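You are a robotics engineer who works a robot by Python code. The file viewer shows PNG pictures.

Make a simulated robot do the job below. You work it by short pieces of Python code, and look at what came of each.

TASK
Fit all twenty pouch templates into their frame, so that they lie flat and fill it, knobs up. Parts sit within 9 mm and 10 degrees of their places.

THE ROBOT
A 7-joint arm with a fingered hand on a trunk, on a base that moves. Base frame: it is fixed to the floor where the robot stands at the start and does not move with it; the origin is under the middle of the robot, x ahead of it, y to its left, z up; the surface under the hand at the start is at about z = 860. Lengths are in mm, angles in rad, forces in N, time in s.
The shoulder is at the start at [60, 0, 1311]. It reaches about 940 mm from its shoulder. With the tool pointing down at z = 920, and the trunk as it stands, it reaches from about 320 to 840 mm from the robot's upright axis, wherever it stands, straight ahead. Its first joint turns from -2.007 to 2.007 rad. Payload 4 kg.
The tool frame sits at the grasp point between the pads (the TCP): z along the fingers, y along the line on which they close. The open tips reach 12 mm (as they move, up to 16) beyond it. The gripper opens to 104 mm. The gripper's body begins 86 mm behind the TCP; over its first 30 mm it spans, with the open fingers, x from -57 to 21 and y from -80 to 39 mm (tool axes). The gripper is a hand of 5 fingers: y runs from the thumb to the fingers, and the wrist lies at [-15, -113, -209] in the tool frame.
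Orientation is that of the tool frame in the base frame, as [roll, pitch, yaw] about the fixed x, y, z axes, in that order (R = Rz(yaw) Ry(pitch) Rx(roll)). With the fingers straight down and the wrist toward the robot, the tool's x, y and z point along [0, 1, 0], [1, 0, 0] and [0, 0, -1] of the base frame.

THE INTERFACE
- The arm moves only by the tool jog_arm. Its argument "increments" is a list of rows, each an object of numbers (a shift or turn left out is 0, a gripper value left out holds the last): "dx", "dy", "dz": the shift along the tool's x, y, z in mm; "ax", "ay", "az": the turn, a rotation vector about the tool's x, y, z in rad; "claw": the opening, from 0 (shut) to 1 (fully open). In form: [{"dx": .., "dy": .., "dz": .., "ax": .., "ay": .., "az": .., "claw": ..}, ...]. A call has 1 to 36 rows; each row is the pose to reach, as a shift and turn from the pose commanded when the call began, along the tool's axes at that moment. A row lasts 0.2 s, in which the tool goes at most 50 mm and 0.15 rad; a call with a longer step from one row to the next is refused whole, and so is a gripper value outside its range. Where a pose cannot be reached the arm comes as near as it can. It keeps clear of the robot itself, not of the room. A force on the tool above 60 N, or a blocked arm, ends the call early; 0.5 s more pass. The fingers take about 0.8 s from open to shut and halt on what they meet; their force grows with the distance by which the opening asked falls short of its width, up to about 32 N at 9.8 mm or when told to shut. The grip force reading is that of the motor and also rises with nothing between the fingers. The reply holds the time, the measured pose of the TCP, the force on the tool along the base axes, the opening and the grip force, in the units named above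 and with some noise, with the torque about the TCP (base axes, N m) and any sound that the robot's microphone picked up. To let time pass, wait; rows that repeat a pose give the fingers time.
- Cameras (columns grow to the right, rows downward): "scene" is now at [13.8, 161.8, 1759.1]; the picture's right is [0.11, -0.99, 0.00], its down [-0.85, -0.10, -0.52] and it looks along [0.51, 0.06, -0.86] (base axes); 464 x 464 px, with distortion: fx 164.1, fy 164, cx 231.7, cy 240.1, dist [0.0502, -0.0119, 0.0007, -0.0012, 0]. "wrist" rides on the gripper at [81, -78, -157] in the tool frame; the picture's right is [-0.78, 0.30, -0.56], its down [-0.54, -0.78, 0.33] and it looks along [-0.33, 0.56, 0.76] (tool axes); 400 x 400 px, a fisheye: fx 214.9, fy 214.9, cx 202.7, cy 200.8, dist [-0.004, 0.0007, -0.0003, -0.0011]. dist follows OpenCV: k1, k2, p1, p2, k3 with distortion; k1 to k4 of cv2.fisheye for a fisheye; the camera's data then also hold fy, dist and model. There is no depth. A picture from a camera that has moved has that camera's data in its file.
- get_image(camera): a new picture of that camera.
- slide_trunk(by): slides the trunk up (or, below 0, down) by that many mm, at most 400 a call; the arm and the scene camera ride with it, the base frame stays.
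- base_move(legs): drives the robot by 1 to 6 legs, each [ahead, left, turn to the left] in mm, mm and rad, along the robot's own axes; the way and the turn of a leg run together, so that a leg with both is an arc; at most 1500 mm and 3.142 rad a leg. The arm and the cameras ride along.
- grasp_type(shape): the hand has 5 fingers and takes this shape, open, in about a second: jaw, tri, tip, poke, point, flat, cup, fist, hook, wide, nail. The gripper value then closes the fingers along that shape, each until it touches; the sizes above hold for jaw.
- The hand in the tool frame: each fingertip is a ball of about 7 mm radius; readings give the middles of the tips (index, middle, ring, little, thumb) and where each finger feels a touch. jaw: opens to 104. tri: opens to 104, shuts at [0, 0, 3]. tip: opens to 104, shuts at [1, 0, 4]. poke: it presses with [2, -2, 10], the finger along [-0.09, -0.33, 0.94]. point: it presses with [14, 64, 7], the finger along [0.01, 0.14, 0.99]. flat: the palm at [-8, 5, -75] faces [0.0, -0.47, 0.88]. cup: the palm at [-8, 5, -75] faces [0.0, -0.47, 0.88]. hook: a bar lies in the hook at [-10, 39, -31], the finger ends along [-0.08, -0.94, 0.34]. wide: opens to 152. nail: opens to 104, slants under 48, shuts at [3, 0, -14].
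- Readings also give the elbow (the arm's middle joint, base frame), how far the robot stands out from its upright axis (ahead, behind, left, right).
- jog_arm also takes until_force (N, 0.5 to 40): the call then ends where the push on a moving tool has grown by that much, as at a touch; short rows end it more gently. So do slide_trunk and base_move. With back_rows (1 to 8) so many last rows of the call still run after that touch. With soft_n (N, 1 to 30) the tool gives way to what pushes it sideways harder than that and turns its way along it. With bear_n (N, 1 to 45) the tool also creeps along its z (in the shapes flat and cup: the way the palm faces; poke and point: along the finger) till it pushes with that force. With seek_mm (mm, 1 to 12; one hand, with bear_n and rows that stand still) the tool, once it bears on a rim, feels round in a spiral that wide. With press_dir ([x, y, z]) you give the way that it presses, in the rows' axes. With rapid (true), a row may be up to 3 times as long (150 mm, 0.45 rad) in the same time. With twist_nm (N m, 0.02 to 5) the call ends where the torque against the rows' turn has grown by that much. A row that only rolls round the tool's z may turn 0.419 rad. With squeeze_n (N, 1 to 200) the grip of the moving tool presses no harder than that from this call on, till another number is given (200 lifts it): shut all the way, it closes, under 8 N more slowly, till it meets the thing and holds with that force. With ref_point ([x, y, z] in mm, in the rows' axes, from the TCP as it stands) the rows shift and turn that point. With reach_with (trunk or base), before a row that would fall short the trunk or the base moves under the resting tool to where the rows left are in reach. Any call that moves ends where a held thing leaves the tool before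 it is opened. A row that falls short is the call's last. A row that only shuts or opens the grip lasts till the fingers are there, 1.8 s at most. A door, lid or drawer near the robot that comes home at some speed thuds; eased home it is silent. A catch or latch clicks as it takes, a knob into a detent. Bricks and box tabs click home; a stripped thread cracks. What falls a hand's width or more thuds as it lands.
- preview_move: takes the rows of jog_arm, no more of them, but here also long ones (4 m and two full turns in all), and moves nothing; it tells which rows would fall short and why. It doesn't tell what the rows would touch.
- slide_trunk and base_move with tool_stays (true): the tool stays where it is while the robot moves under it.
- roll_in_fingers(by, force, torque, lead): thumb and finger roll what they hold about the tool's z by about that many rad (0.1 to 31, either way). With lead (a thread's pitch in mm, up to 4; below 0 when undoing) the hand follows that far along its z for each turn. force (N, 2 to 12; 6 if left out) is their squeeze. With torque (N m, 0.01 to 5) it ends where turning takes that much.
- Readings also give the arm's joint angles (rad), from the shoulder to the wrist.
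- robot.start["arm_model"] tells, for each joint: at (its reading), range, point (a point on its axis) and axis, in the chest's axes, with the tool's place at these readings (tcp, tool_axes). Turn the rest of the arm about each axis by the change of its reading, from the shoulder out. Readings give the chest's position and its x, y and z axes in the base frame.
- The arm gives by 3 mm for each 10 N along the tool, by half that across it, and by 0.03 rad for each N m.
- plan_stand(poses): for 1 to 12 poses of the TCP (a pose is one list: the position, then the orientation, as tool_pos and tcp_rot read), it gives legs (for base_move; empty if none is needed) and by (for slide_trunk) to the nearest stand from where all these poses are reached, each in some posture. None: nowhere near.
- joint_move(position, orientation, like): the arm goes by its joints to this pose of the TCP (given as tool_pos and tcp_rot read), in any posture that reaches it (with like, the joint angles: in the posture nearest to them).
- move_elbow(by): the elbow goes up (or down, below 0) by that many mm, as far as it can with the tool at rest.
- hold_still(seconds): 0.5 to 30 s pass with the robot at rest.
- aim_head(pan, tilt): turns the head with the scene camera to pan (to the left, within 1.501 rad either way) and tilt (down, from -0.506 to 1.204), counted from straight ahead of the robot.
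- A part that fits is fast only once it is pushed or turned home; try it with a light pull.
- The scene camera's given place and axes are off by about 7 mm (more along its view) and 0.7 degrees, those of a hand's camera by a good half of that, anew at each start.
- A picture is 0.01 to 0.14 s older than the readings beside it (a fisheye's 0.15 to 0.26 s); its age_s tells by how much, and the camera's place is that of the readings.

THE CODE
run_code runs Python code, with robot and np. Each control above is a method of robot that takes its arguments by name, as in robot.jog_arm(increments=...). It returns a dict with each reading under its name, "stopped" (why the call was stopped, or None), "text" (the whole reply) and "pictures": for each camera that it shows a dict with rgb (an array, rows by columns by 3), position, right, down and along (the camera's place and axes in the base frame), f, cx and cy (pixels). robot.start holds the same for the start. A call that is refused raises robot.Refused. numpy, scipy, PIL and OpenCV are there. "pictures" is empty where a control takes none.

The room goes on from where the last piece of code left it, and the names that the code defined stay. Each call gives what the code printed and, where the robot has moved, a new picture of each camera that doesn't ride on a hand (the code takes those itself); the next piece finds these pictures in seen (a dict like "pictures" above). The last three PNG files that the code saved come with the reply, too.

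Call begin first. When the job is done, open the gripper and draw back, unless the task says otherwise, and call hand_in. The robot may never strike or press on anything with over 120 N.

Request:
begin()

```text
The code runs in /workdir/runs/start0.
time: 0.0
tool_pos: [468.9, -74.6, 1134.5]
tcp_rot: [-3.141, 0.001, 1.571]
force: [0.2, 0.3, 0.3]
moment: [-0.02, 0.01, 0.02]
width: 103.8
finger_force: 0.1
shape: jaw
fingertips: [[6.1, 57.9, 3.4], [-11.4, 59.3, 3.3], [-27.1, 58.9, 0.3], [-44.2, 57.4, -18.3], [0.0, -59.5, 2.1]]
joint angles: [-0.037, 0.375, -0.372, 2.225, -1.325, -0.302, 1.143]
elbow: [188.1, 4.7, 1636.4]
trunk travel left (down, up): [-891.0, 99.0]
robot x, y, heading: [-0.8, 1.1, -0.001]
stands out: [545.0, 276.0, 276.0, 276.0]
chest position: [2.6, 0.3, 1310.4]
chest axes: [[1.0, 0.0, -0.0011], [0.0, 1.0, -0.0005], [0.0011, 0.0005, 1.0]]
head pan, tilt: [0.113, 1.026]
at 0 s; pictures: scene
```

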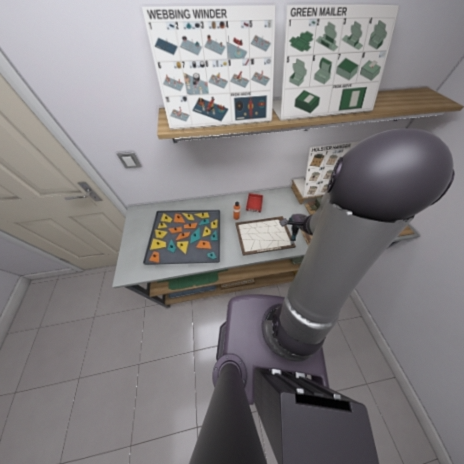

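```python
from PIL import Image
import cv2, json
print(robot.start.keys())
print(robot.start['arm_model'])
s=robot.get_image(camera='scene'); w=robot.get_image(camera='wrist')
print(s.keys()); 
p=s['pictures']['scene']; print({k:v for k,v in p.items() if k!='rgb'})
q=w['pictures']['wrist']; print({k:v for k,v in q.items() if k!='rgb'})
Image.fromarray(p['rgb']).crop((110,160,330,300)).resize((1320,840),Image.BICUBIC).save('a.png')
Image.fromarray(q['rgb']).resize((1000,1000),Image.BICUBIC).save('b.png')
```

```text
dict_keys(['stopped', 'text', 'time', 'tool_pos', 'tcp_rot', 'force', 'moment', 'width', 'finger_force', 'shape', 'fingertips', 'joint angles', 'elbow', 'trunk travel left (down, up)', 'robot x, y, heading', 'stands out', 'chest position', 'chest axes', 'head pan, tilt', 'pictures', 'arm_model'])
{'at': [-0.03718, 0.37472, -0.37176, 2.22477, -1.32401, -0.30229, 1.14232], 'range': [[-1.95477, 1.95477], [-0.31416, 2.70526], [-2.56563, 2.56563], [0.03491, 2.6529], [-2.86234, 2.86234], [-2.00713, 2.00713], [-3.00197, 3.00197]], 'point': [[58.7, -0.6, -99.8], [58.6, -0.6, 0.2], [96.9, 0.8, 97.9], [186.2, 4.0, 326.0], [239.6, -26.3, 232.4], [353.1, -90.7, 33.3], [395.3, -90.7, -22.6]], 'axis': [[0.0011, 0.0005, -1.0], [-0.0371, 0.9993, 0.0004], [0.3648, 0.0131, 0.931], [0.3035, 0.9436, -0.1322], [0.4768, -0.2705, -0.8364], [-0.7258, 0.4156, -0.5481], [0.6028, 0.0003, -0.7979]], 'slides': [False, False, False, False, False, False, False], 'tcp': [466.8, -75.6, -175.8], 'tool_axes': [[0.0, 1.0, 0.0003], [1.0, 0.0, 0.0012], [0.0012, 0.0003, -1.0]]}
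dict_keys(['stopped', 'text', 'taken', 'pictures'])
{'position': array([  13.8,  161.8, 1759.1]), 'right': array([ 1.128e-01, -9.936e-01,  3.000e-04]), 'down': array([-0.85  , -0.0967, -0.5178]), 'along': array([ 0.5145,  0.0581, -0.8555]), 'f': 164.1, 'cx': 231.7, 'cy': 240.1, 'fy': 164.0, 'dist': array([ 0.0502, -0.0119,  0.0007, -0.0012,  0.    ]), 'model': 'radial', 'age_s': 0.088}
{'position': array([ 392. ,    7.5, 1290.5]), 'right': array([ 0.297 , -0.7761,  0.5563]), 'down': array([-0.7774, -0.5349, -0.3311]), 'along': array([ 0.5546, -0.334 , -0.7621]), 'f': 214.9, 'cx': 202.7, 'cy': 200.8, 'fy': 214.9, 'dist': array([-0.004 ,  0.0007, -0.0003, -0.0011]), 'model': 'fisheye', 'age_s': 0.215}
at 0 s; pictures: a.png, b.png
```

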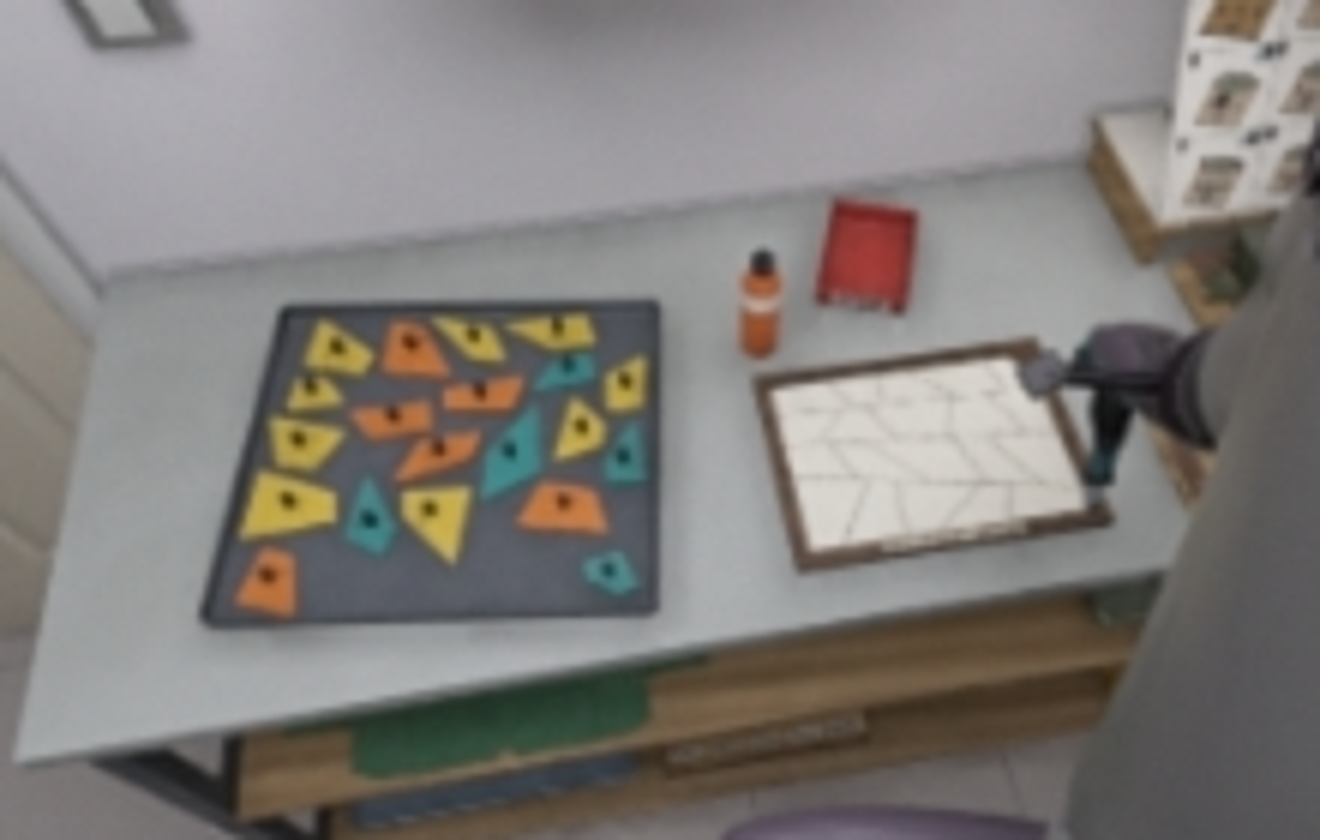

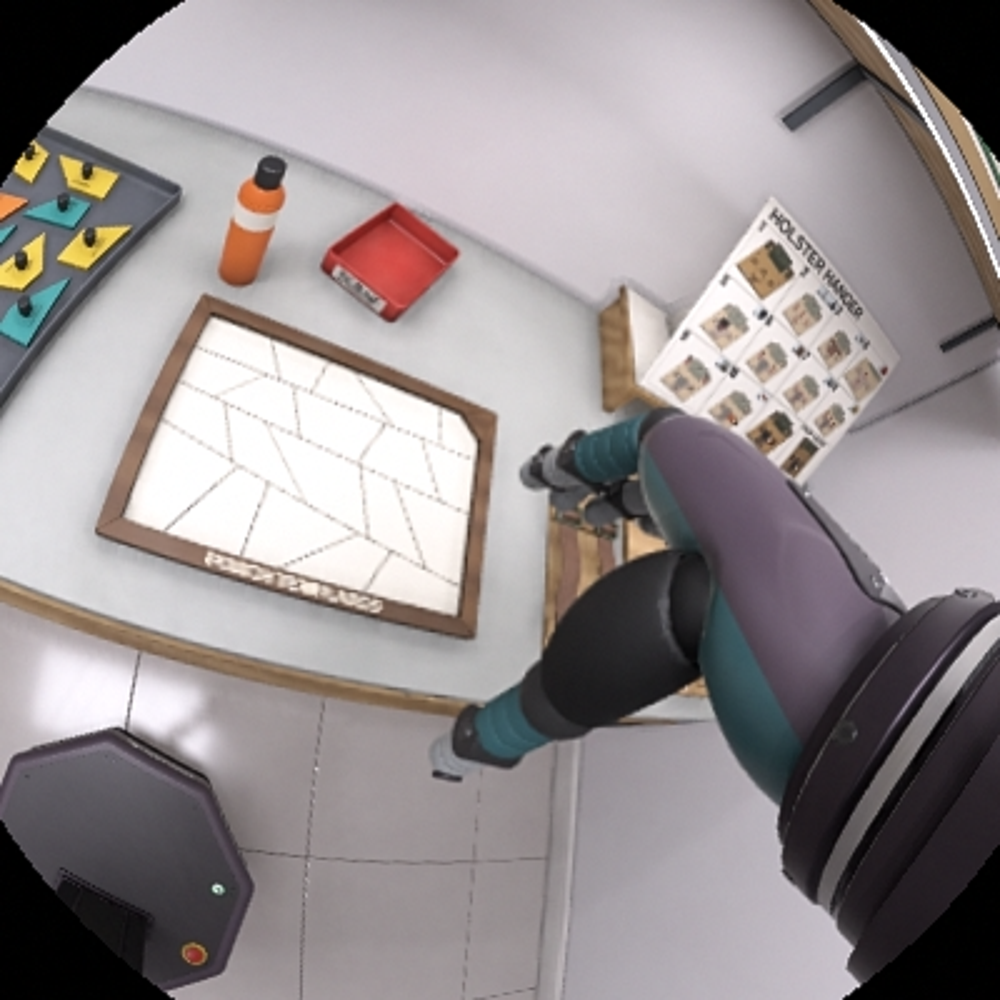

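```python
import pickle
from scipy.spatial.transform import Rotation as Rot
def proj(p,P):
    P=np.asarray(P,float); d=P-p['position']
    x=d@p['right']; y=d@p['down']; z=d@p['along']
    k=p['dist']
    if p['model']=='fisheye':
        r=np.hypot(x,y); th=np.arctan2(r,z)
        td=th*(1+k[0]*th**2+k[1]*th**4+k[2]*th**6+k[3]*th**8)
        s=td/np.maximum(r,1e-9); u=x*s; v=y*s
    else:
        a=x/z;b=y/z;r2=a*a+b*b
        g=1+k[0]*r2+k[1]*r2**2+k[4]*r2**3
        u=a*g+2*k[2]*a*b+k[3]*(r2+2*a*a); v=b*g+k[2]*(r2+2*b*b)+2*k[3]*a*b
    return np.stack([p['f']*u+p['cx'],p['fy']*v+p['cy']],-1)
def ray(p,uv):
    uv=np.asarray(uv,float); sh=uv.shape
    K=np.array([[p['f'],0,p['cx']],[0,p['fy'],p['cy']],[0,0,1]])
    if p['model']=='fisheye':
        u=(uv[...,0]-p['cx'])/p['f']; v=(uv[...,1]-p['cy'])/p['fy']; td=np.hypot(u,v); th=td.copy(); k=p['dist']
        for _ in range(8): th=td/(1+k[0]*th**2+k[1]*th**4+k[2]*th**6+k[3]*th**8)
        s=np.sin(th)/np.maximum(td,1e-9); c=np.stack([u*s,v*s,np.cos(th)],-1)
    else:
        n=cv2.undistortPoints(uv.reshape(-1,1,2),K,np.array(p['dist'])).reshape(sh)
        c=np.concatenate([n,np.ones(sh[:-1]+(1,))],-1); c/=np.linalg.norm(c,axis=-1,keepdims=True)
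    return c@np.array([p['right'],p['down'],p['along']])
def hit(p,uv,z):
    d=ray(p,uv); t=(z-p['position'][2])/d[...,2]
    return p['position']+d*t[...,None]
def ortho(p,x0,x1,y0,y1,z,s=2.0,interp=cv2.INTER_CUBIC):
    # image up = +x, image left = +y
    xs=x1-(np.arange(int((x1-x0)*s))+.5)/s; ys=y1-(np.arange(int((y1-y0)*s))+.5)/s
    X,Y=np.meshgrid(xs,ys,indexing='ij'); uv=proj(p,np.stack([X,Y,np.full_like(X,z)],-1)).astype(np.float32)
    return cv2.remap(p['rgb'],uv[...,0],uv[...,1],interp)
def grid(im,x0,x1,y0,y1,s,step=50):
    im=im.copy()
    for x in np.arange(np.ceil(x0/step)*step,x1,step):
        r=int((x1-x)*s); cv2.line(im,(0,r),(12,r),(255,0,0),1); cv2.putText(im,str(int(x)),(14,r+4),0,0.4,(255,0,0),1)
    for y in np.arange(np.ceil(y0/step)*step,y1,step):
        c=int((y1-y)*s); cv2.line(im,(c,0),(c,12),(255,0,0),1); cv2.putText(im,str(int(y)),(c-12,24),0,0.4,(255,0,0),1)
    return im
def save(im,n): Image.fromarray(im).save(n)
B=(250,950,-350,850)
save(grid(ortho(p,*B,860,1.1),*B,1.1),'a.png')
save(grid(ortho(q,*B,860,1.1),*B,1.1),'b.png')
```

```text
at 0 s; pictures: a.png, b.png
```

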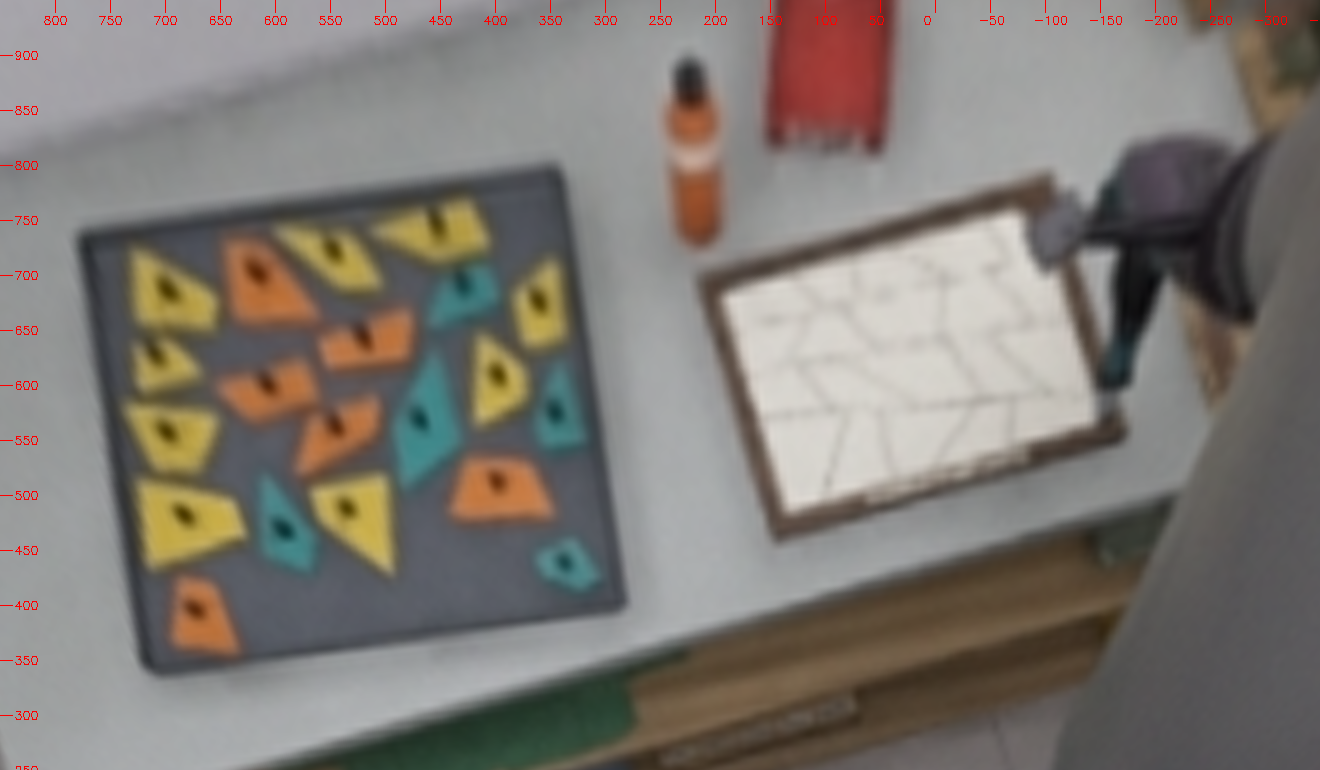

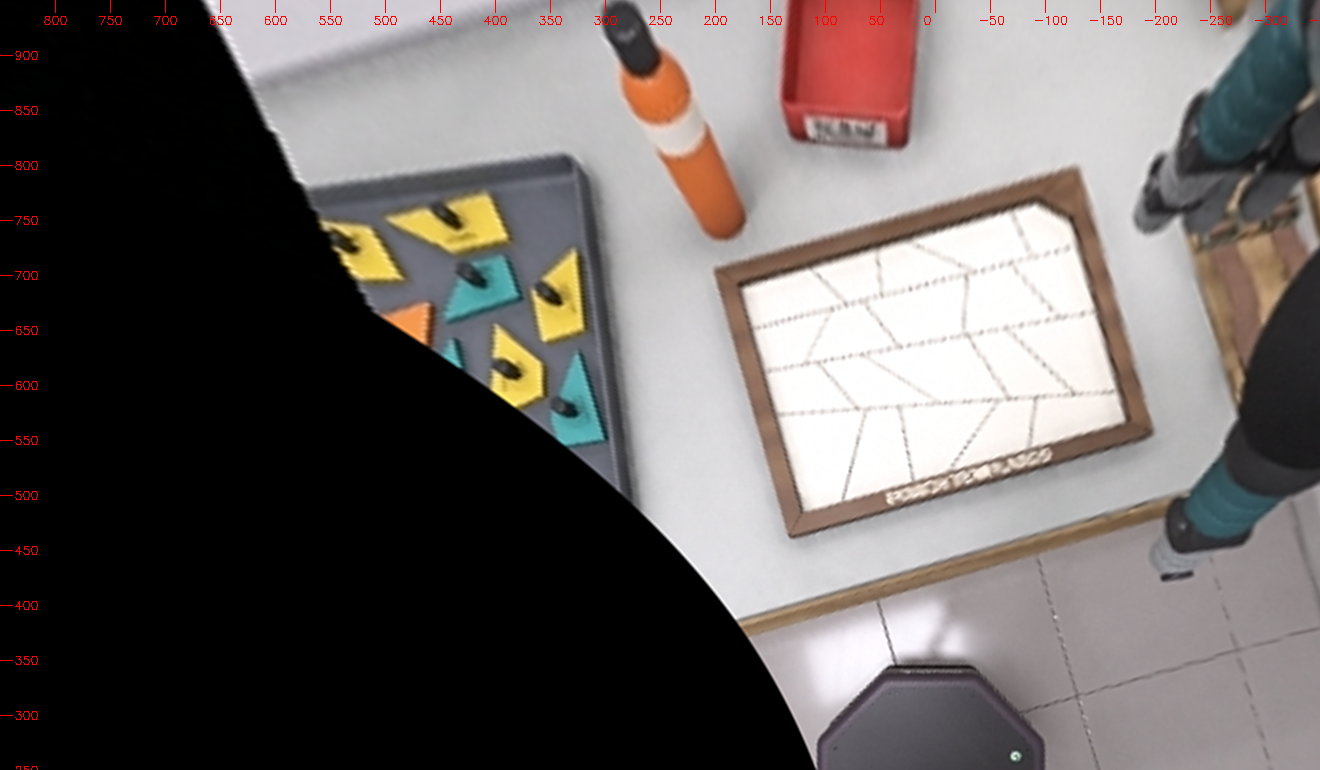

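```python
rs=[robot.hold_still(seconds=0.5) for _ in range(6)]
for r in rs: print(r['tool_pos'],r['tcp_rot'],r['robot x, y, heading'],r['joint angles'],r['force'])
print(rs[-1]['text'])
S0=p; W0=q
r=robot.base_move(legs=[[0,0,0.27],[60,100,0]])
print(r['text'])
```

```text
[469.1, -74.2, 1134.8] [-3.141, 0.003, 1.571] [-0.8, 1.1, -0.001] [-0.037, 0.374, -0.37, 2.224, -1.332, -0.298, 1.15] [1.0, 0.3, -0.5]
[469.2, -74.2, 1134.9] [-3.141, 0.003, 1.571] [-0.8, 1.1, -0.001] [-0.037, 0.374, -0.37, 2.224, -1.33, -0.3, 1.148] [0.0, 0.8, -0.1]
[468.5, -74.9, 1134.3] [-3.141, 0.003, 1.571] [-0.8, 1.1, -0.001] [-0.037, 0.375, -0.372, 2.225, -1.326, -0.302, 1.145] [0.6, 0.7, 0.0]
[468.6, -74.8, 1134.3] [-3.141, 0.003, 1.571] [-0.8, 1.1, -0.001] [-0.037, 0.375, -0.372, 2.225, -1.326, -0.302, 1.145] [0.3, -0.1, 0.3]
[468.6, -74.8, 1134.3] [-3.141, 0.003, 1.571] [-0.8, 1.1, -0.001] [-0.037, 0.375, -0.372, 2.225, -1.326, -0.302, 1.145] [0.3, 0.3, 0.2]
[468.6, -74.8, 1134.3] [-3.141, 0.003, 1.571] [-0.8, 1.1, -0.001] [-0.037, 0.375, -0.372, 2.225, -1.326, -0.302, 1.145] [-0.7, -0.2, 1.2]
time: 3.1
tool_pos: [468.6, -74.8, 1134.3]
tcp_rot: [-3.141, 0.003, 1.571]
force: [-0.7, -0.2, 1.2]
mean force: [0.07, 0.07, 0.04]
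moment: [0.01, 0.03, 0.03]
width: 103.8
finger_force: 0.0
shape: jaw
fingertips: [[6.1, 57.9, 3.4], [-11.4, 59.3, 3.3], [-27.1, 58.9, 0.3], [-44.2, 57.4, -18.3], [0.0, -59.5, 2.1]]
joint angles: [-0.037, 0.375, -0.372, 2.225, -1.326, -0.302, 1.145]
elbow: [188.1, 4.7, 1636.4]
trunk travel left (down, up): [-891.0, 99.0]
robot x, y, heading: [-0.8, 1.1, -0.001]
stands out: [545.0, 276.0, 276.0, 276.0]
chest position: [2.6, 0.3, 1310.4]
chest axes: [[1.0, 0.0, -0.0011], [0.0, 1.0, -0.0005], [0.0011, 0.0005, 1.0]]
head pan, tilt: [0.113, 1.026]
time: 5.6
tool_pos: [502.9, 165.4, 1134.1]
tcp_rot: [-3.138, 0.003, 1.842]
force: [0.4, -0.9, 0.2]
moment: [-0.07, 0.02, 0.04]
width: 103.8
finger_force: 0.1
shape: jaw
fingertips: [[6.1, 57.9, 3.4], [-11.4, 59.3, 3.3], [-27.1, 58.9, 0.3], [-44.2, 57.4, -18.3], [0.0, -59.5, 2.1]]
joint angles: [-0.037, 0.375, -0.37, 2.224, -1.33, -0.3, 1.148]
elbow: [211.4, 165.3, 1637.5]
trunk travel left (down, up): [-891.0, 99.0]
robot x, y, heading: [32.1, 113.0, 0.268]
stands out: [546.0, 276.0, 276.0, 276.0]
chest position: [32.7, 112.3, 1311.9]
chest axes: [[0.9635, 0.2677, -0.0013], [-0.2677, 0.9635, -0.0008], [0.0011, 0.0011, 1.0]]
head pan, tilt: [0.113, 1.026]
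at 6 s; pictures: scene
```

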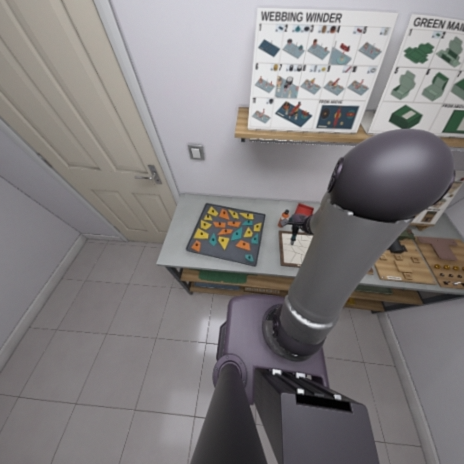

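```python
S1=seen['scene']
def tri(obs):
    A=np.zeros((3,3));b=np.zeros(3)
    for p_,uv in obs:
        d=ray(p_,np.array([uv],float))[0]; M=np.eye(3)-np.outer(d,d); A+=M; b+=M@p_['position']
    return np.linalg.solve(A,b)
print('shelf corner',tri([(S0,(158,134)),(S1,(235,134))]))
W1=robot.get_image(camera='wrist')['pictures']['wrist']
save(np.hstack([cv2.resize(S0['rgb'][80:180,120:220],None,fx=6,fy=6,interpolation=cv2.INTER_CUBIC),cv2.resize(S1['rgb'][80:180,200:300],None,fx=6,fy=6,interpolation=cv2.INTER_CUBIC)]),'a.png')
save(cv2.resize(W1['rgb'],(1000,1000),interpolation=cv2.INTER_CUBIC),'b.png')
AM=robot.start['arm_model']
Q0=np.array(AM['at']); QR=np.array(AM['range']); PT=np.array(AM['point']); AX=np.array(AM['axis']); AX/=np.linalg.norm(AX,axis=1,keepdims=True)
T0=np.eye(4); T0[:3,:3]=np.array(AM['tool_axes']).T; T0[:3,3]=AM['tcp']
def fk(qv,full=False):
    T=np.eye(4); pts=[];axs=[]
    for i in range(7):
        pts.append(T[:3,:3]@PT[i]+T[:3,3]); axs.append(T[:3,:3]@AX[i])
        R=cv2.Rodrigues(AX[i]*(qv[i]-Q0[i]))[0]; A=np.eye(4); A[:3,:3]=R; A[:3,3]=PT[i]-R@PT[i]; T=T@A
    T=T@T0
    return (T,np.array(pts),np.array(axs)) if full else T
def Rdown(yaw): return Rot.from_euler('xyz',[np.pi,0,yaw]).as_matrix()
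def poseof(r): return np.array(r['tool_pos'],float),Rot.from_euler('xyz',r['tcp_rot']).as_matrix()
def chest(r):
    T=np.eye(4); T[:3,:3]=np.array(r['chest axes']).T; T[:3,3]=r['chest position']; return T
print((chest(r)@fk(r['joint angles'])).round(3))
```

```text
shelf corner [ 660.44198959  521.2679192  1413.51330278]
[[-2.680000e-01  9.630000e-01 -2.000000e-03  5.023340e+02]
 [ 9.630000e-01  2.680000e-01 -2.000000e-03  1.644900e+02]
 [-1.000000e-03 -2.000000e-03 -1.000000e+00  1.135298e+03]
 [ 0.000000e+00  0.000000e+00  0.000000e+00  1.000000e+00]]
at 6 s; pictures: a.png, b.png
```

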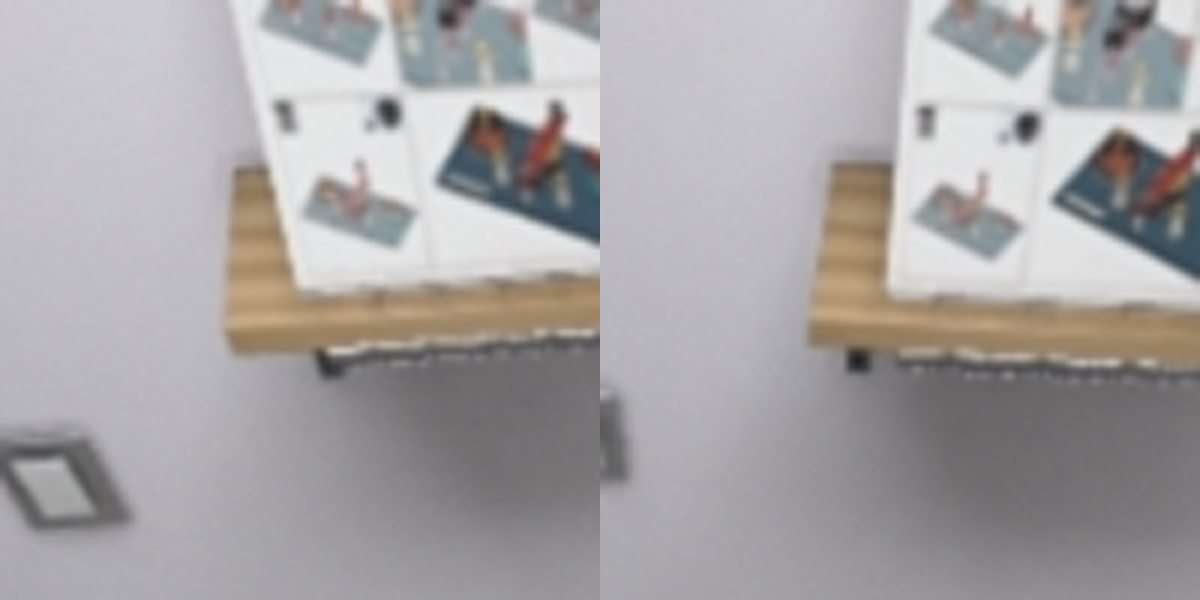

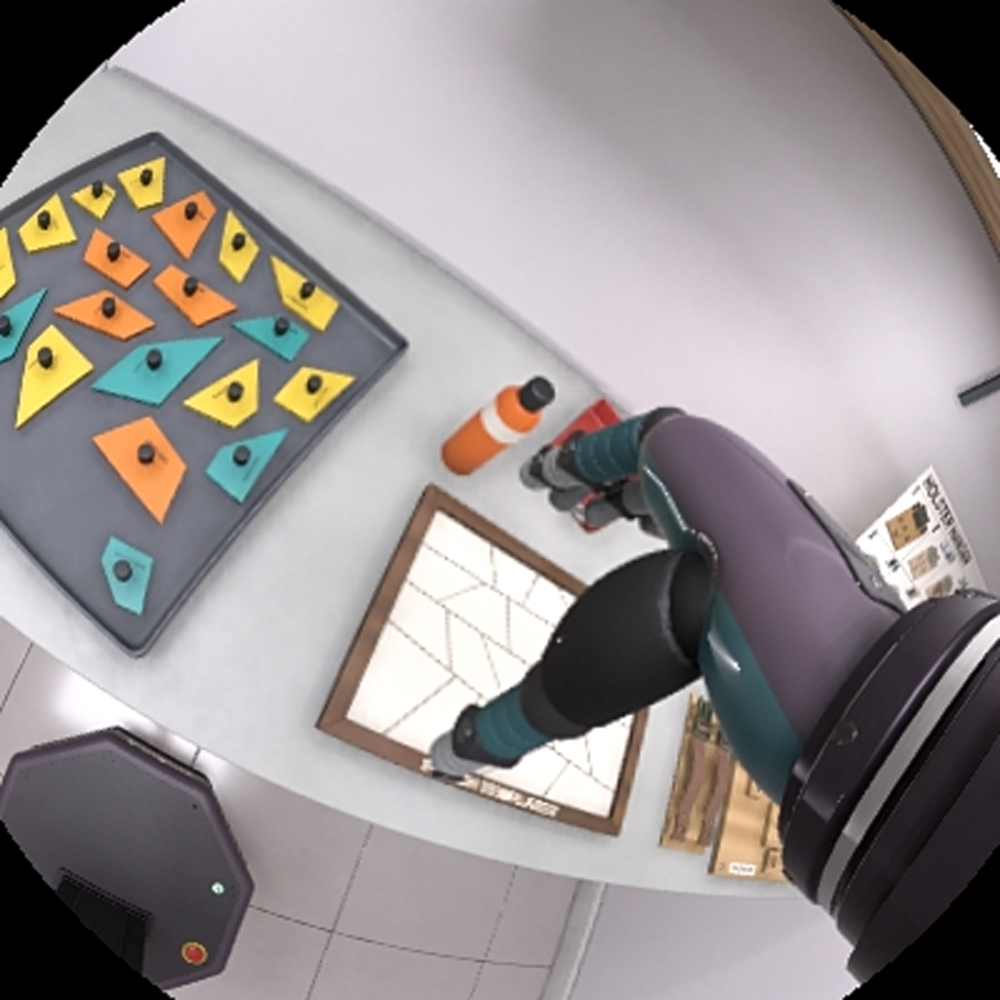

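```python
print('bottle top',tri([(W0,(271/2.5-.3,165/2.5-.3)),(W1,(540/2.5-.3,388/2.5-.3))]))
print('frame corner',tri([(W0,(205/2.5-.3,294/2.5-.3)),(W1,(430/2.5-.3,484/2.5-.3))]))
def ik(Tt,q0,it=60,mid=0.0):
    qv=np.array(q0,float)
    for i in range(it):
        T,pts,axs=fk(qv,True)
        e=np.r_[(Tt[:3,3]-T[:3,3])/300,cv2.Rodrigues(Tt[:3,:3]@T[:3,:3].T)[0].ravel()]
        if np.linalg.norm(e)<1e-4: return qv,True
        J=np.vstack([np.cross(axs,T[:3,3]-pts).T/300,axs.T])
        d=np.minimum(qv-QR[:,0],QR[:,1]-qv); w=np.clip(d/0.3,0.02,1)
        Jw=J*w; dq=w*(Jw.T@np.linalg.solve(Jw@Jw.T+1e-4*np.eye(6),e))
        m=np.abs(dq).max(); 
        if m>0.3: dq*=0.3/m
        qv=np.clip(qv+dq,QR[:,0],QR[:,1])
    return qv,False
def TT(pos,R): T=np.eye(4);T[:3,:3]=R;T[:3,3]=pos;return T
Ci=np.linalg.inv(chest(r)); qn=np.array(r['joint angles'])
for name,xy in dict(fNL=(520,100),fNR=(590,-140),fFL=(670,130),fFR=(730,-100),tNL=(395,670),tFL=(690,690),tFR=(745,455),tNR=(440,335),tC=(560,545)).items():
    y0=np.pi/2+np.arctan2(xy[1]-128,xy[0]-90)
    q1,ok=ik(Ci@TT([*xy,890],Rdown(y0)),qn,200); res=[]
    for sg in (-1,1):
        qq=q1.copy(); a=0
        while a<200:
            q2,ok2=ik(Ci@TT([*xy,890],Rdown(y0+sg*np.radians(a+5))),qq)
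            if not ok2: break
            qq=q2;a+=5
        res.append((sg*a,qq.round(2).tolist()))
    print(name,ok,round(np.degrees(y0)),res)
```

```text
bottle top [759.45799579 197.62597378 995.02840498]
frame corner [702.18615674 197.11782351 862.48938339]
fNL True 86 [(-200, [-0.13, 1.63, -0.96, 1.17, 1.18, 1.61, 2.88]), (200, [-0.25, 1.58, -0.87, 1.21, -2.35, -1.4, -0.67])]
fNR True 62 [(-150, [0.58, 1.8, -0.7, 0.23, 0.45, 1.75, 2.68]), (135, [0.79, 1.79, -0.68, 0.23, -2.06, -1.72, 0.56])]
fFL True 90 [(-140, [0.07, 1.81, -0.76, 0.19, 0.43, 1.73, 2.54]), (125, [0.35, 1.8, -0.49, 0.19, -2.18, -1.66, 0.71])]
fFR True 70 [(-85, [0.45, 1.8, 0.14, 0.16, -0.81, 1.32, 1.88]), (70, [0.86, 1.88, 1.52, 0.16, -0.89, 1.17, -1.55])]
tNL True 151 [(-115, [-0.99, 1.85, -0.94, 0.09, 0.42, 1.61, 2.22]), (100, [-0.59, 1.88, 1.48, 0.07, -0.88, 1.5, -2.0])]
tFL False 133 [(0, [-0.45, 1.87, 0.98, 0.03, -0.99, 0.56, -0.0]), (0, [-0.45, 1.87, 0.98, 0.03, -0.99, 0.56, -0.0])]
tFR True 117 [(-55, [-0.29, 1.76, 0.23, 0.25, -0.98, 0.96, 1.49]), (40, [0.06, 1.85, 1.33, 0.25, -0.83, 0.8, -1.01])]
tNR True 121 [(-200, [-0.81, 1.67, -1.05, 1.28, 1.28, 1.65, 2.8]), (200, [-0.8, 1.46, -0.69, 1.31, -2.52, -1.26, -0.61])]
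tC True 132 [(-110, [-0.7, 1.81, -0.78, 0.19, 0.25, 1.52, 2.14]), (95, [-0.19, 1.88, 1.51, 0.19, -0.92, 1.42, -1.88])]
at 6 s; pictures: none, as the robot has not moved
```

```python
NV=np.array([0.963,0.269]); NV/=np.linalg.norm(NV); LV=np.array([-NV[1],NV[0]])
last=r
def upd(r_):
    global last
    last=r_
    if r_['stopped']: print('STOPPED:',r_['stopped'])
    return r_
BOT=np.array([757.,196.])
_hp=[]
for x_ in (-58,-17,24):
    for y_ in (-68,-30,0,35,74):
        for z_ in (11,-30,-80,-129): _hp.append([x_,y_,z_,3])
_hp+= [[81,-78,-157,40],[50,-78,-165,35],[-15,-113,-209,65],[-15,-70,-150,55]]
HP=np.array(_hp,float)
def clearance(pos,R):
    P=HP[:,:3]@R.T+pos; rad=HP[:,3]
    dh=np.maximum(np.linalg.norm(P[:,:2]-BOT,axis=1)-22,0); dz=np.maximum(P[:,2]-1003,0)
    cb=(np.hypot(dh,dz)-rad).min()
    n=P[:,:2]@NV
    cs=(np.hypot(np.maximum(770-n,0),np.maximum(1340-P[:,2],0))-rad).min()
    cw=(985-n-rad).min()
    return min(cb,cs,cw)
def mkrows(way,step=40,astep=0.14,claw=None,check=12):
    p0,R0=poseof(last); rows=[]; pa,Ra=p0,R0
    for pb,Rb in way:
        pb=np.array(pb,float); rv=Rot.from_matrix(Ra.T@Rb).as_rotvec()
        n=int(max(1,np.ceil(np.linalg.norm(pb-pa)/step),np.ceil(np.linalg.norm(rv)/astep)))
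        for i in range(1,n+1):
            t=i/n; pp=pa+(pb-pa)*t; RR=Ra@Rot.from_rotvec(rv*t).as_matrix()
            if check is not None:
                c=clearance(pp,RR)
                if c<check: raise Exception(f'clearance {c:.0f} at {pp.round()}')
            d=R0.T@(pp-p0); a=Rot.from_matrix(R0.T@RR).as_rotvec()
            row=dict(dx=float(d[0]),dy=float(d[1]),dz=float(d[2]),ax=float(a[0]),ay=float(a[1]),az=float(a[2]))
            if claw is not None: row['claw']=float(claw)
            rows.append(row)
        pa,Ra=pb,Rb
    return rows
def go(pos,R,step=40,astep=0.14,claw=None,check=12,**kw):
    if np.isscalar(R): R=Rdown(R)
    for _ in range(4):
        rows=mkrows([(pos,R)],step,astep,claw,check)
        r_=upd(robot.jog_arm(increments=rows[:36],**kw))
        if len(rows)<=36 or r_['stopped']: break
    return r_
def err(pos,R):
    if np.isscalar(R): R=Rdown(R)
    p0,R0=poseof(last); return np.array(pos)-p0, Rot.from_matrix(R@R0.T).as_rotvec()
def claw(c,n=1,**kw): return upd(robot.jog_arm(increments=[{'claw':float(c)}]*n,**kw))
def snap(wait=0.5):
    r_=upd(robot.hold_still(seconds=wait))
    w_=robot.get_image(camera='wrist')['pictures']['wrist']
    w_['tp'],w_['tR']=poseof(r_); w_['q']=np.array(r_['joint angles']); w_['base']=r_['robot x, y, heading']; w_['tips']=np.array(r_['fingertips']); w_['width']=r_['width']
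    return w_
ims=[]
for sh in ('tri','tip'):
    upd(robot.grasp_type(shape=sh))
    for c in (0.3,0.12):
        r=claw(c); print(sh,c,r['width'],r['fingertips'])
        w=snap(); ims.append(cv2.resize(w['rgb'][130:330,120:320],(600,600),interpolation=cv2.INTER_CUBIC))
save(np.vstack([np.hstack(ims[:2]),np.hstack(ims[2:])]),'a.png')
```

```text
tri 0.3 32.0 [[9.7, 23.0, 4.0], [-8.9, 22.6, 3.9], [-24.9, -7.9, -56.2], [-35.7, -8.2, -62.5], [-0.3, -23.4, 2.8]]
tri 0.12 9.7 [[9.3, 11.9, 3.8], [-8.7, 12.7, 4.2], [-24.9, -7.9, -56.2], [-37.2, -8.1, -62.5], [-0.3, -13.7, 2.6]]
tip 0.3 28.7 [[-0.2, 22.1, 5.7], [-8.6, -3.5, -46.8], [-25.2, -7.5, -54.6], [-36.6, -8.3, -62.7], [0.3, -24.2, 2.5]]
tip 0.12 11.5 [[0.3, 13.2, 4.5], [-8.6, -3.5, -46.8], [-25.2, -7.5, -54.6], [-36.0, -7.6, -60.7], [-0.3, -13.7, 2.6]]
at 17 s; pictures: scene, a.png
```

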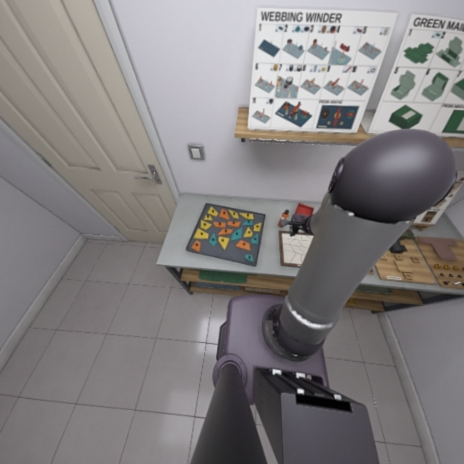

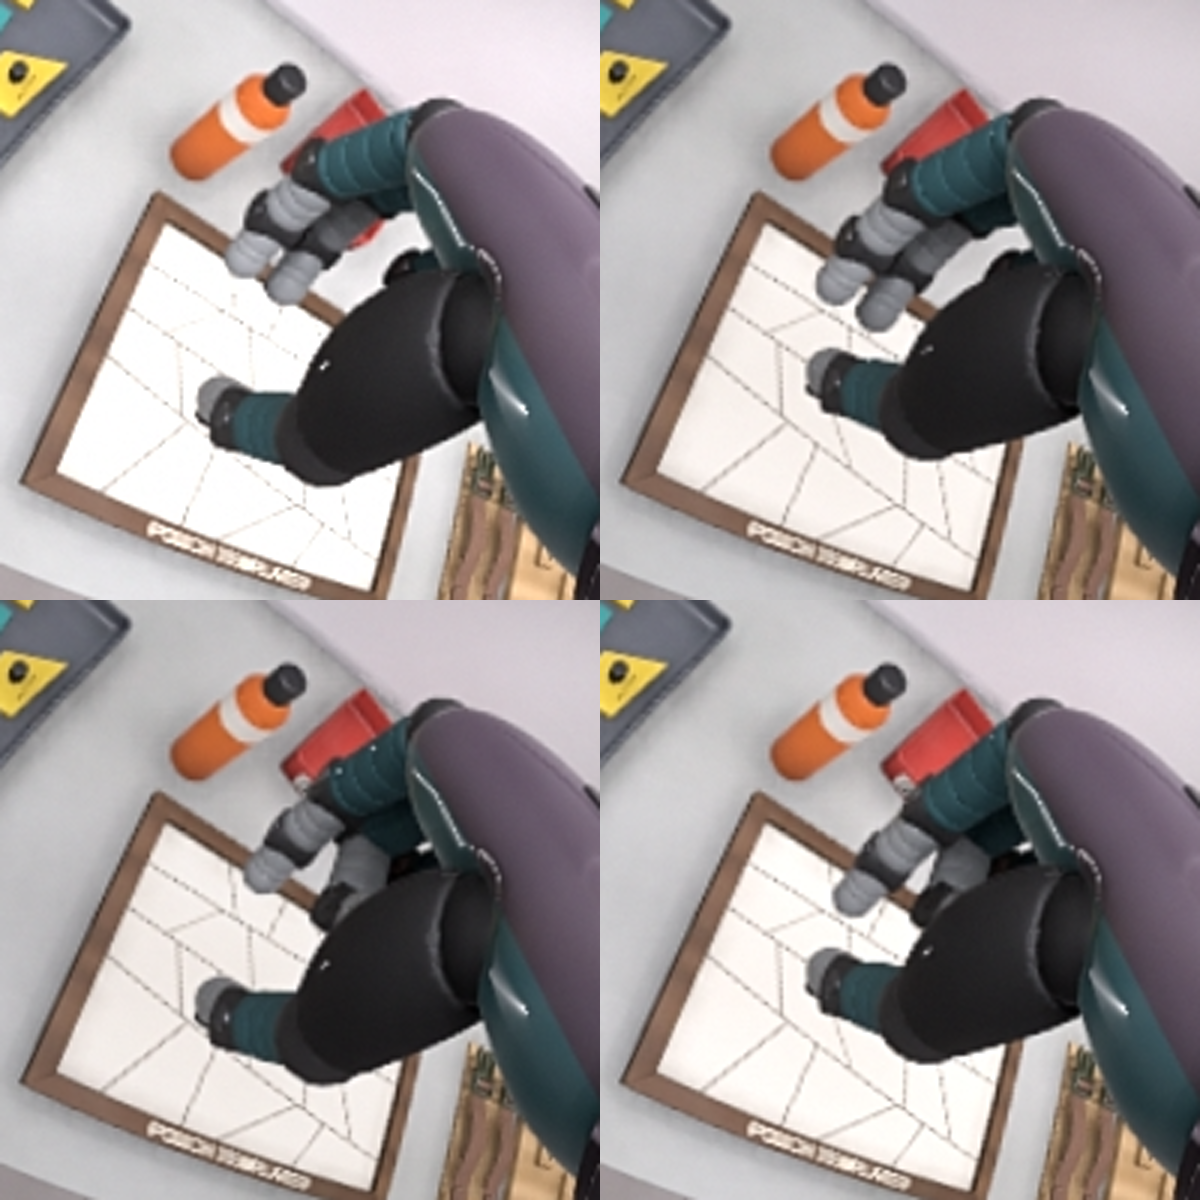

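```python
upd(robot.grasp_type(shape='tri')); claw(0.3)
r=upd(robot.base_move(legs=[[45,30,0]])); print(r['robot x, y, heading'])
def camgo(cxy,z,yaw,**kw):
    R=Rdown(np.radians(yaw)); off=R@np.array([81,-78,0.])
    pos=np.array([cxy[0]-off[0],cxy[1]-off[1],z]); go(pos,R,**kw); return pos,R
FV=[]
def nl(n,l): return n*NV+l*LV
for (n,l,z,yaw) in [(560,-160,1000,105),(520,-100,940,105),(600,-120,940,105),(600,-220,940,105),(520,-220,940,105)]:
    pos,R=camgo(nl(n,l),z,yaw); w=snap(0.7); FV.append(w); print(err(pos,R),w['q'])
FB=(440,810,-220,230)
save(np.vstack([np.hstack([ortho(w,*FB,862,1.5) for w in FV[1:3]]),np.hstack([ortho(w,*FB,862,1.5) for w in FV[3:5]])]),'a.png')
save(cv2.resize(FV[1]['rgb'],(1000,1000),interpolation=cv2.INTER_CUBIC),'b.png')
```

```text
[66.0, 154.8, 0.271]
(array([-1.29481377,  0.00742909,  0.1       ]), array([-0.00331052,  0.0007596 , -0.0014019 ])) [ 0.518  1.124 -0.468  1.407 -1.552 -0.764  1.211]
(array([ 0.33780563, -0.26622192,  0.9       ]), array([-0.00331128,  0.00075629, -0.00340189])) [ 0.51   1.148 -0.374  1.628 -1.258 -0.705  0.833]
(array([-0.43106541,  0.19408324, -0.8       ]), array([ 0.00748593, -0.00483981,  0.00661545])) [ 0.463  1.237 -0.384  1.342 -1.452 -0.632  1.175]
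(array([0.77256682, 0.88108011, 2.2       ]), array([-0.00357002,  0.00172535, -0.00140039])) [ 0.609  1.398 -0.485  0.988 -1.628 -0.792  1.405]
(array([-0.67783569, -0.14182568, -0.4       ]), array([-0.00260328,  0.00198615, -0.00040169])) [ 0.674  1.293 -0.459  1.246 -1.538 -0.822  1.133]
at 32 s; pictures: scene, a.png, b.png
```

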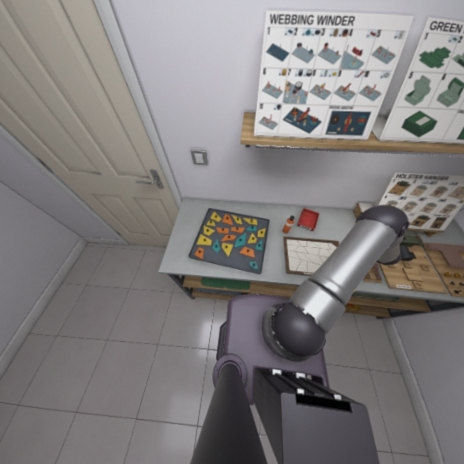

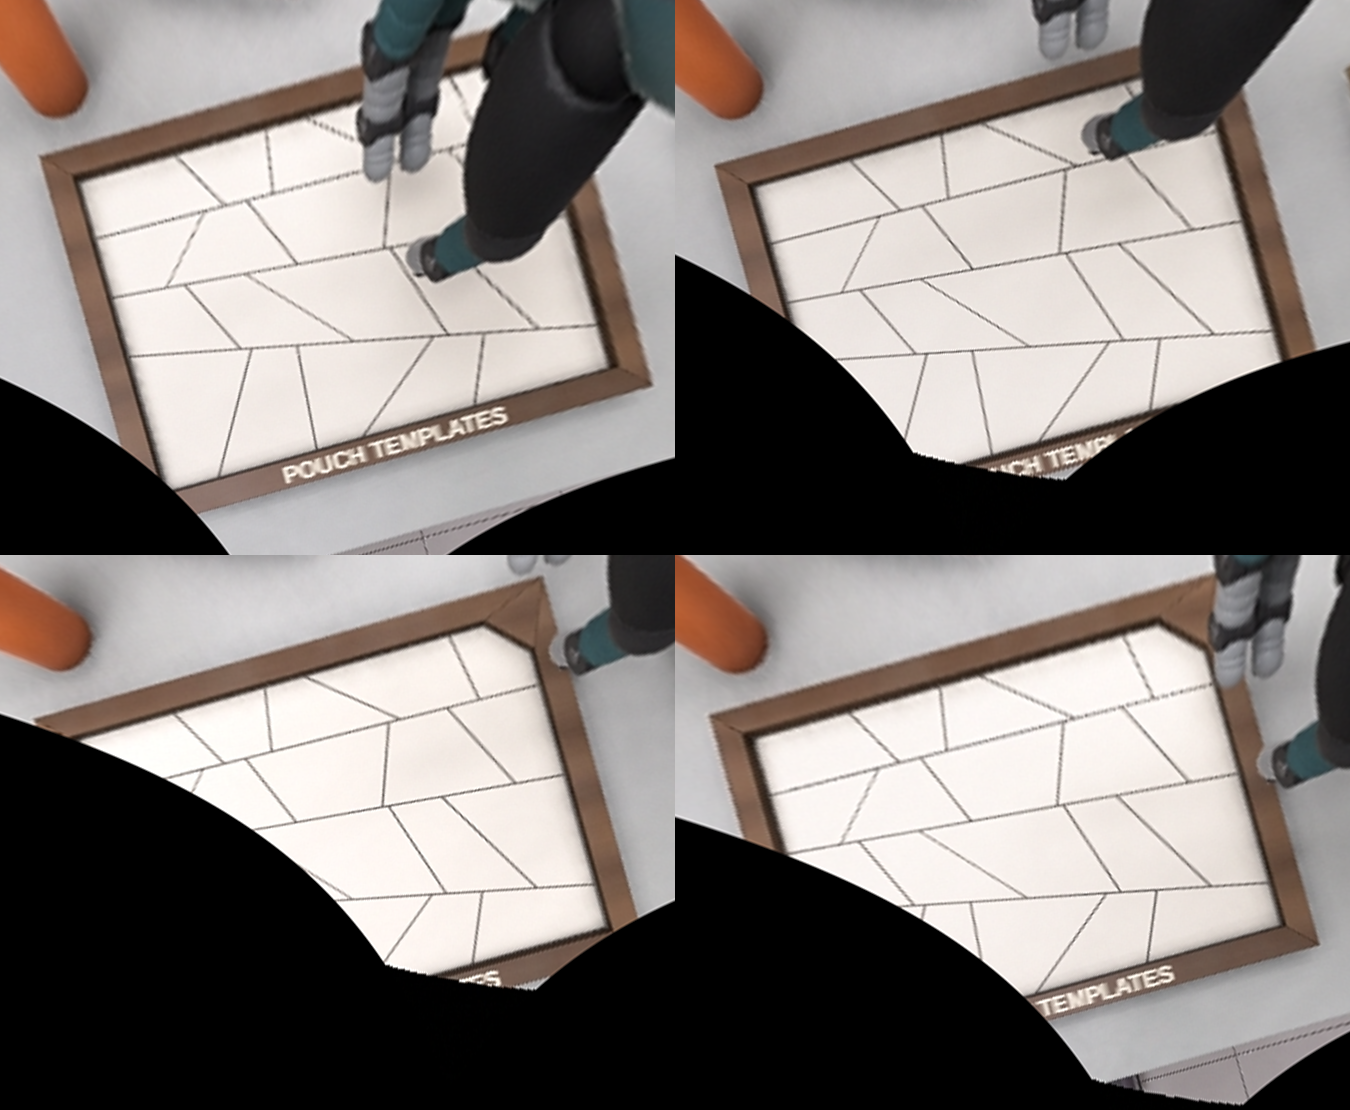

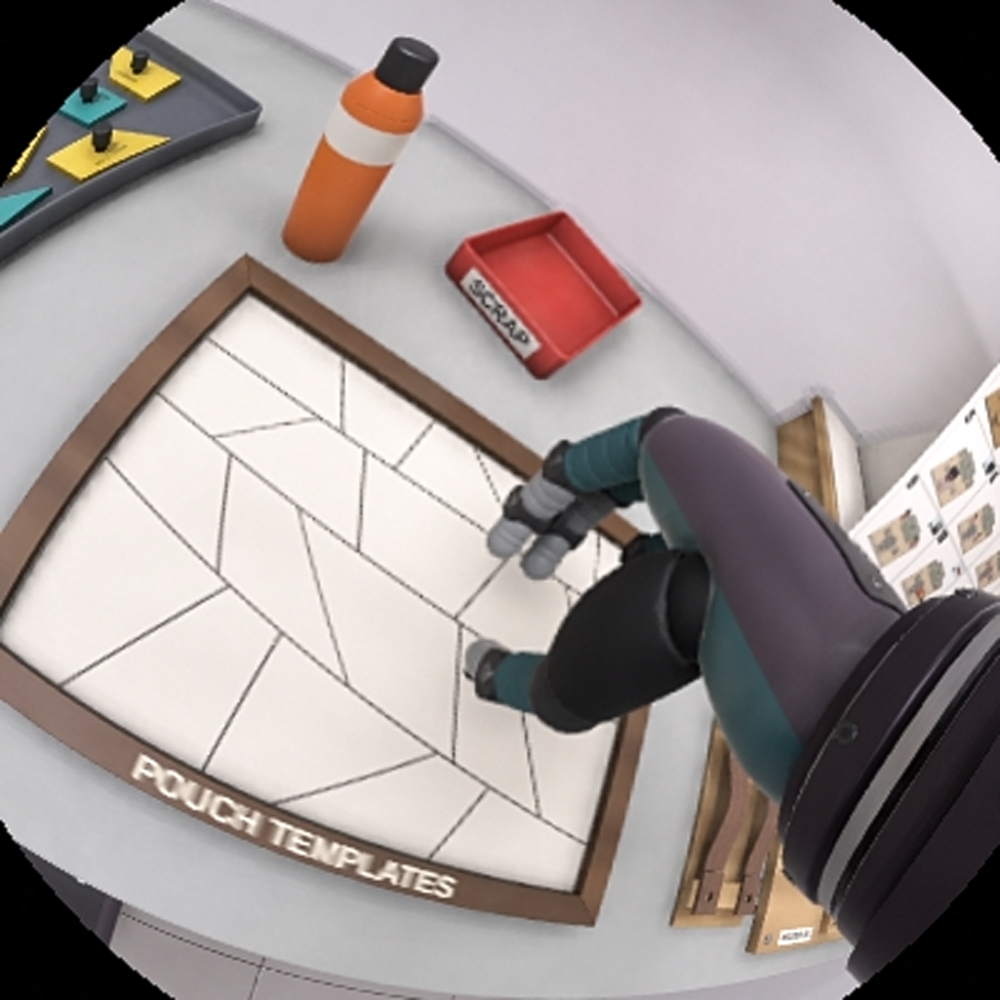

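```python
for (n,l,z,yaw) in [(500,-200,930,150),(500,-230,930,195),(560,-280,960,195),(500,-120,915,150),(500,-60,915,105),(560,-60,930,60),(620,-100,930,15),(640,-200,930,15),(560,-170,1020,50),(480,-160,1030,105)]:
    pos,R=camgo(nl(n,l),z,yaw); w=snap(0.7); FV.append(w); e=err(pos,R); print(e[0].round(1),e[1].round(3),w['q'])
save(np.vstack([np.hstack([ortho(w,*FB,862,0.9) for w in FV[i:i+3]]) for i in (5,8,11)]),'a.png')
```

```text
[-0.8 -0.3  0. ] [ 0.001 -0.001  0.002] [ 0.585  1.351 -0.463  1.141 -1.833 -1.162  0.794]
[ 0.5  0.1 -1.5] [-0.001  0.005  0.003] [ 0.494  1.386 -0.489  1.058 -2.171 -1.428  0.37 ]
[1.1 0.1 0.8] [ 0.003 -0.004 -0.008] [ 0.6    1.546 -0.51   0.536 -2.18  -1.651  0.621]
[-0.  -0.5 -0.5] [ 0.006 -0.001  0.001] [ 0.48   1.271 -0.379  1.384 -1.758 -1.012  0.684]
[-0.4 -0.1 -0.1] [-0.008  0.     0.002] [ 0.532  1.152 -0.274  1.742 -1.084 -0.668  0.604]
[0.4 0.4 0.5] [0.    0.001 0.   ] [ 0.318  1.114 -0.379  1.874 -0.225 -0.443  0.646]
[-1.6 -0.6  0.8] [-0.001  0.002 -0.   ] [-0.098  1.288 -0.717  1.78   0.501  0.087  0.97 ]
[0.9 1.6 1.6] [-0.001  0.002 -0.   ] [ 0.161  1.328 -0.709  1.527  0.435  0.159  0.869]
[-0.8 -0.3 -2. ] [0.004 0.    0.004] [ 0.66   0.876 -0.206  1.768 -0.124 -0.133  0.358]
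[ 3.1 -0.5 -0.9] [ 0.    -0.    -0.003] [ 1.609  1.227  0.991  1.642 -0.927  0.377 -0.4  ]
at 56 s; pictures: scene, a.png
```

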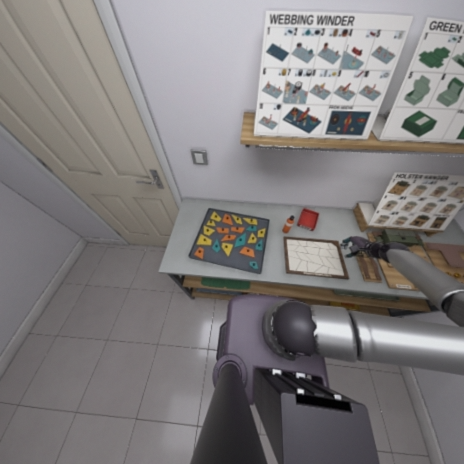

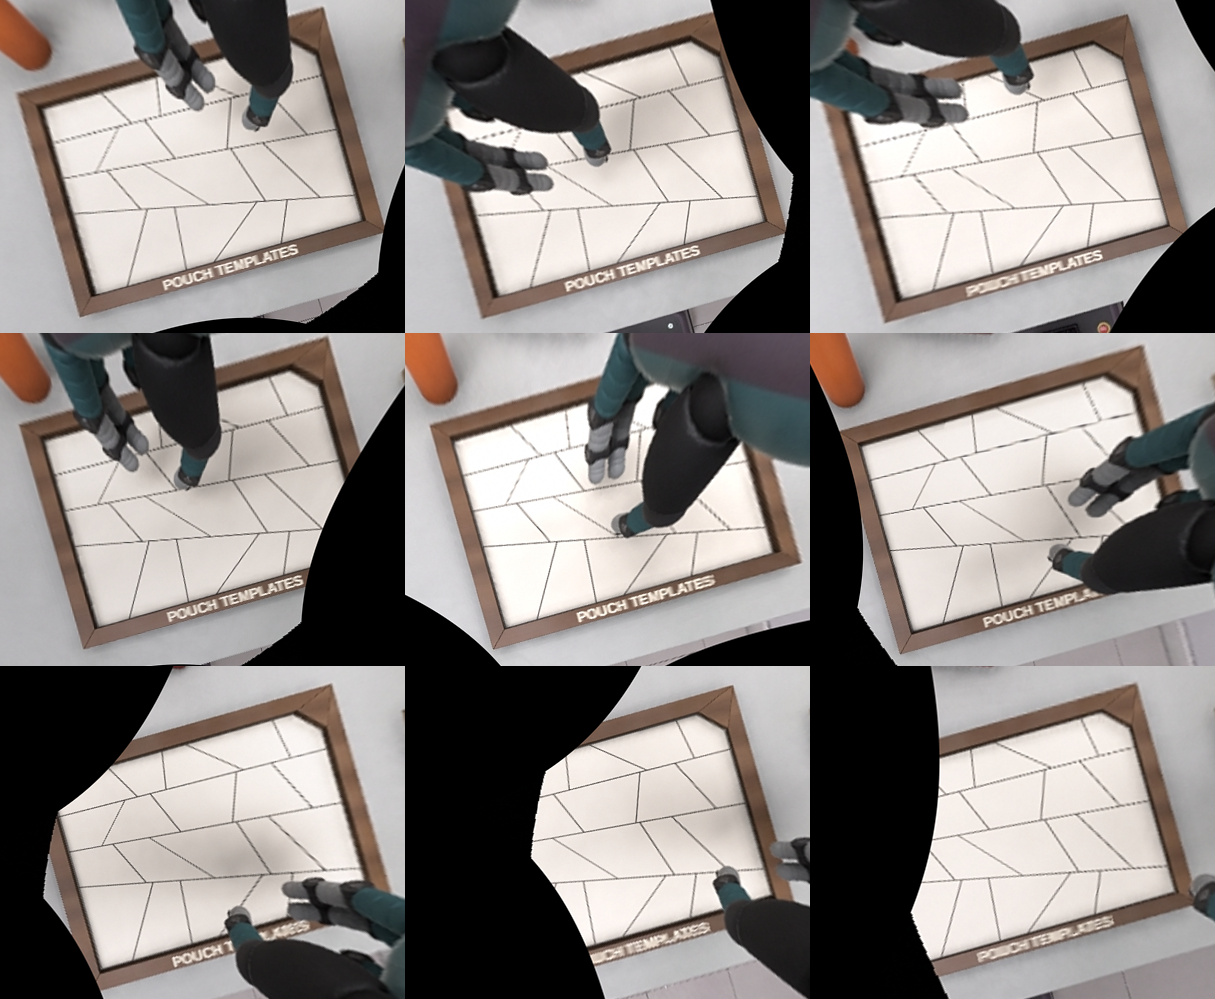

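```python
print(last['elbow'])
def onl(p,n0,n1,l0,l1,z,s=2.0,img=None,interp=cv2.INTER_CUBIC):
    ns=n1-(np.arange(int((n1-n0)*s))+.5)/s; ls=l1-(np.arange(int((l1-l0)*s))+.5)/s
    N,L=np.meshgrid(ns,ls,indexing='ij'); XY=N[...,None]*NV+L[...,None]*LV
    uv=proj(p,np.concatenate([XY,np.full(N.shape+(1,),float(z))],-1)).astype(np.float32)
    return cv2.remap(p['rgb'] if img is None else img,uv[...,0],uv[...,1],interp)
FN=(460,760,-360,40)
save(grid(onl(FV[14],*FN,862,3),*FN,3),'a.png')
save(cv2.resize(FV[14]['rgb'],(1000,1000),interpolation=cv2.INTER_CUBIC),'b.png')
```

```text
[200.0, -153.3, 1431.0]
at 56 s; pictures: a.png, b.png
```

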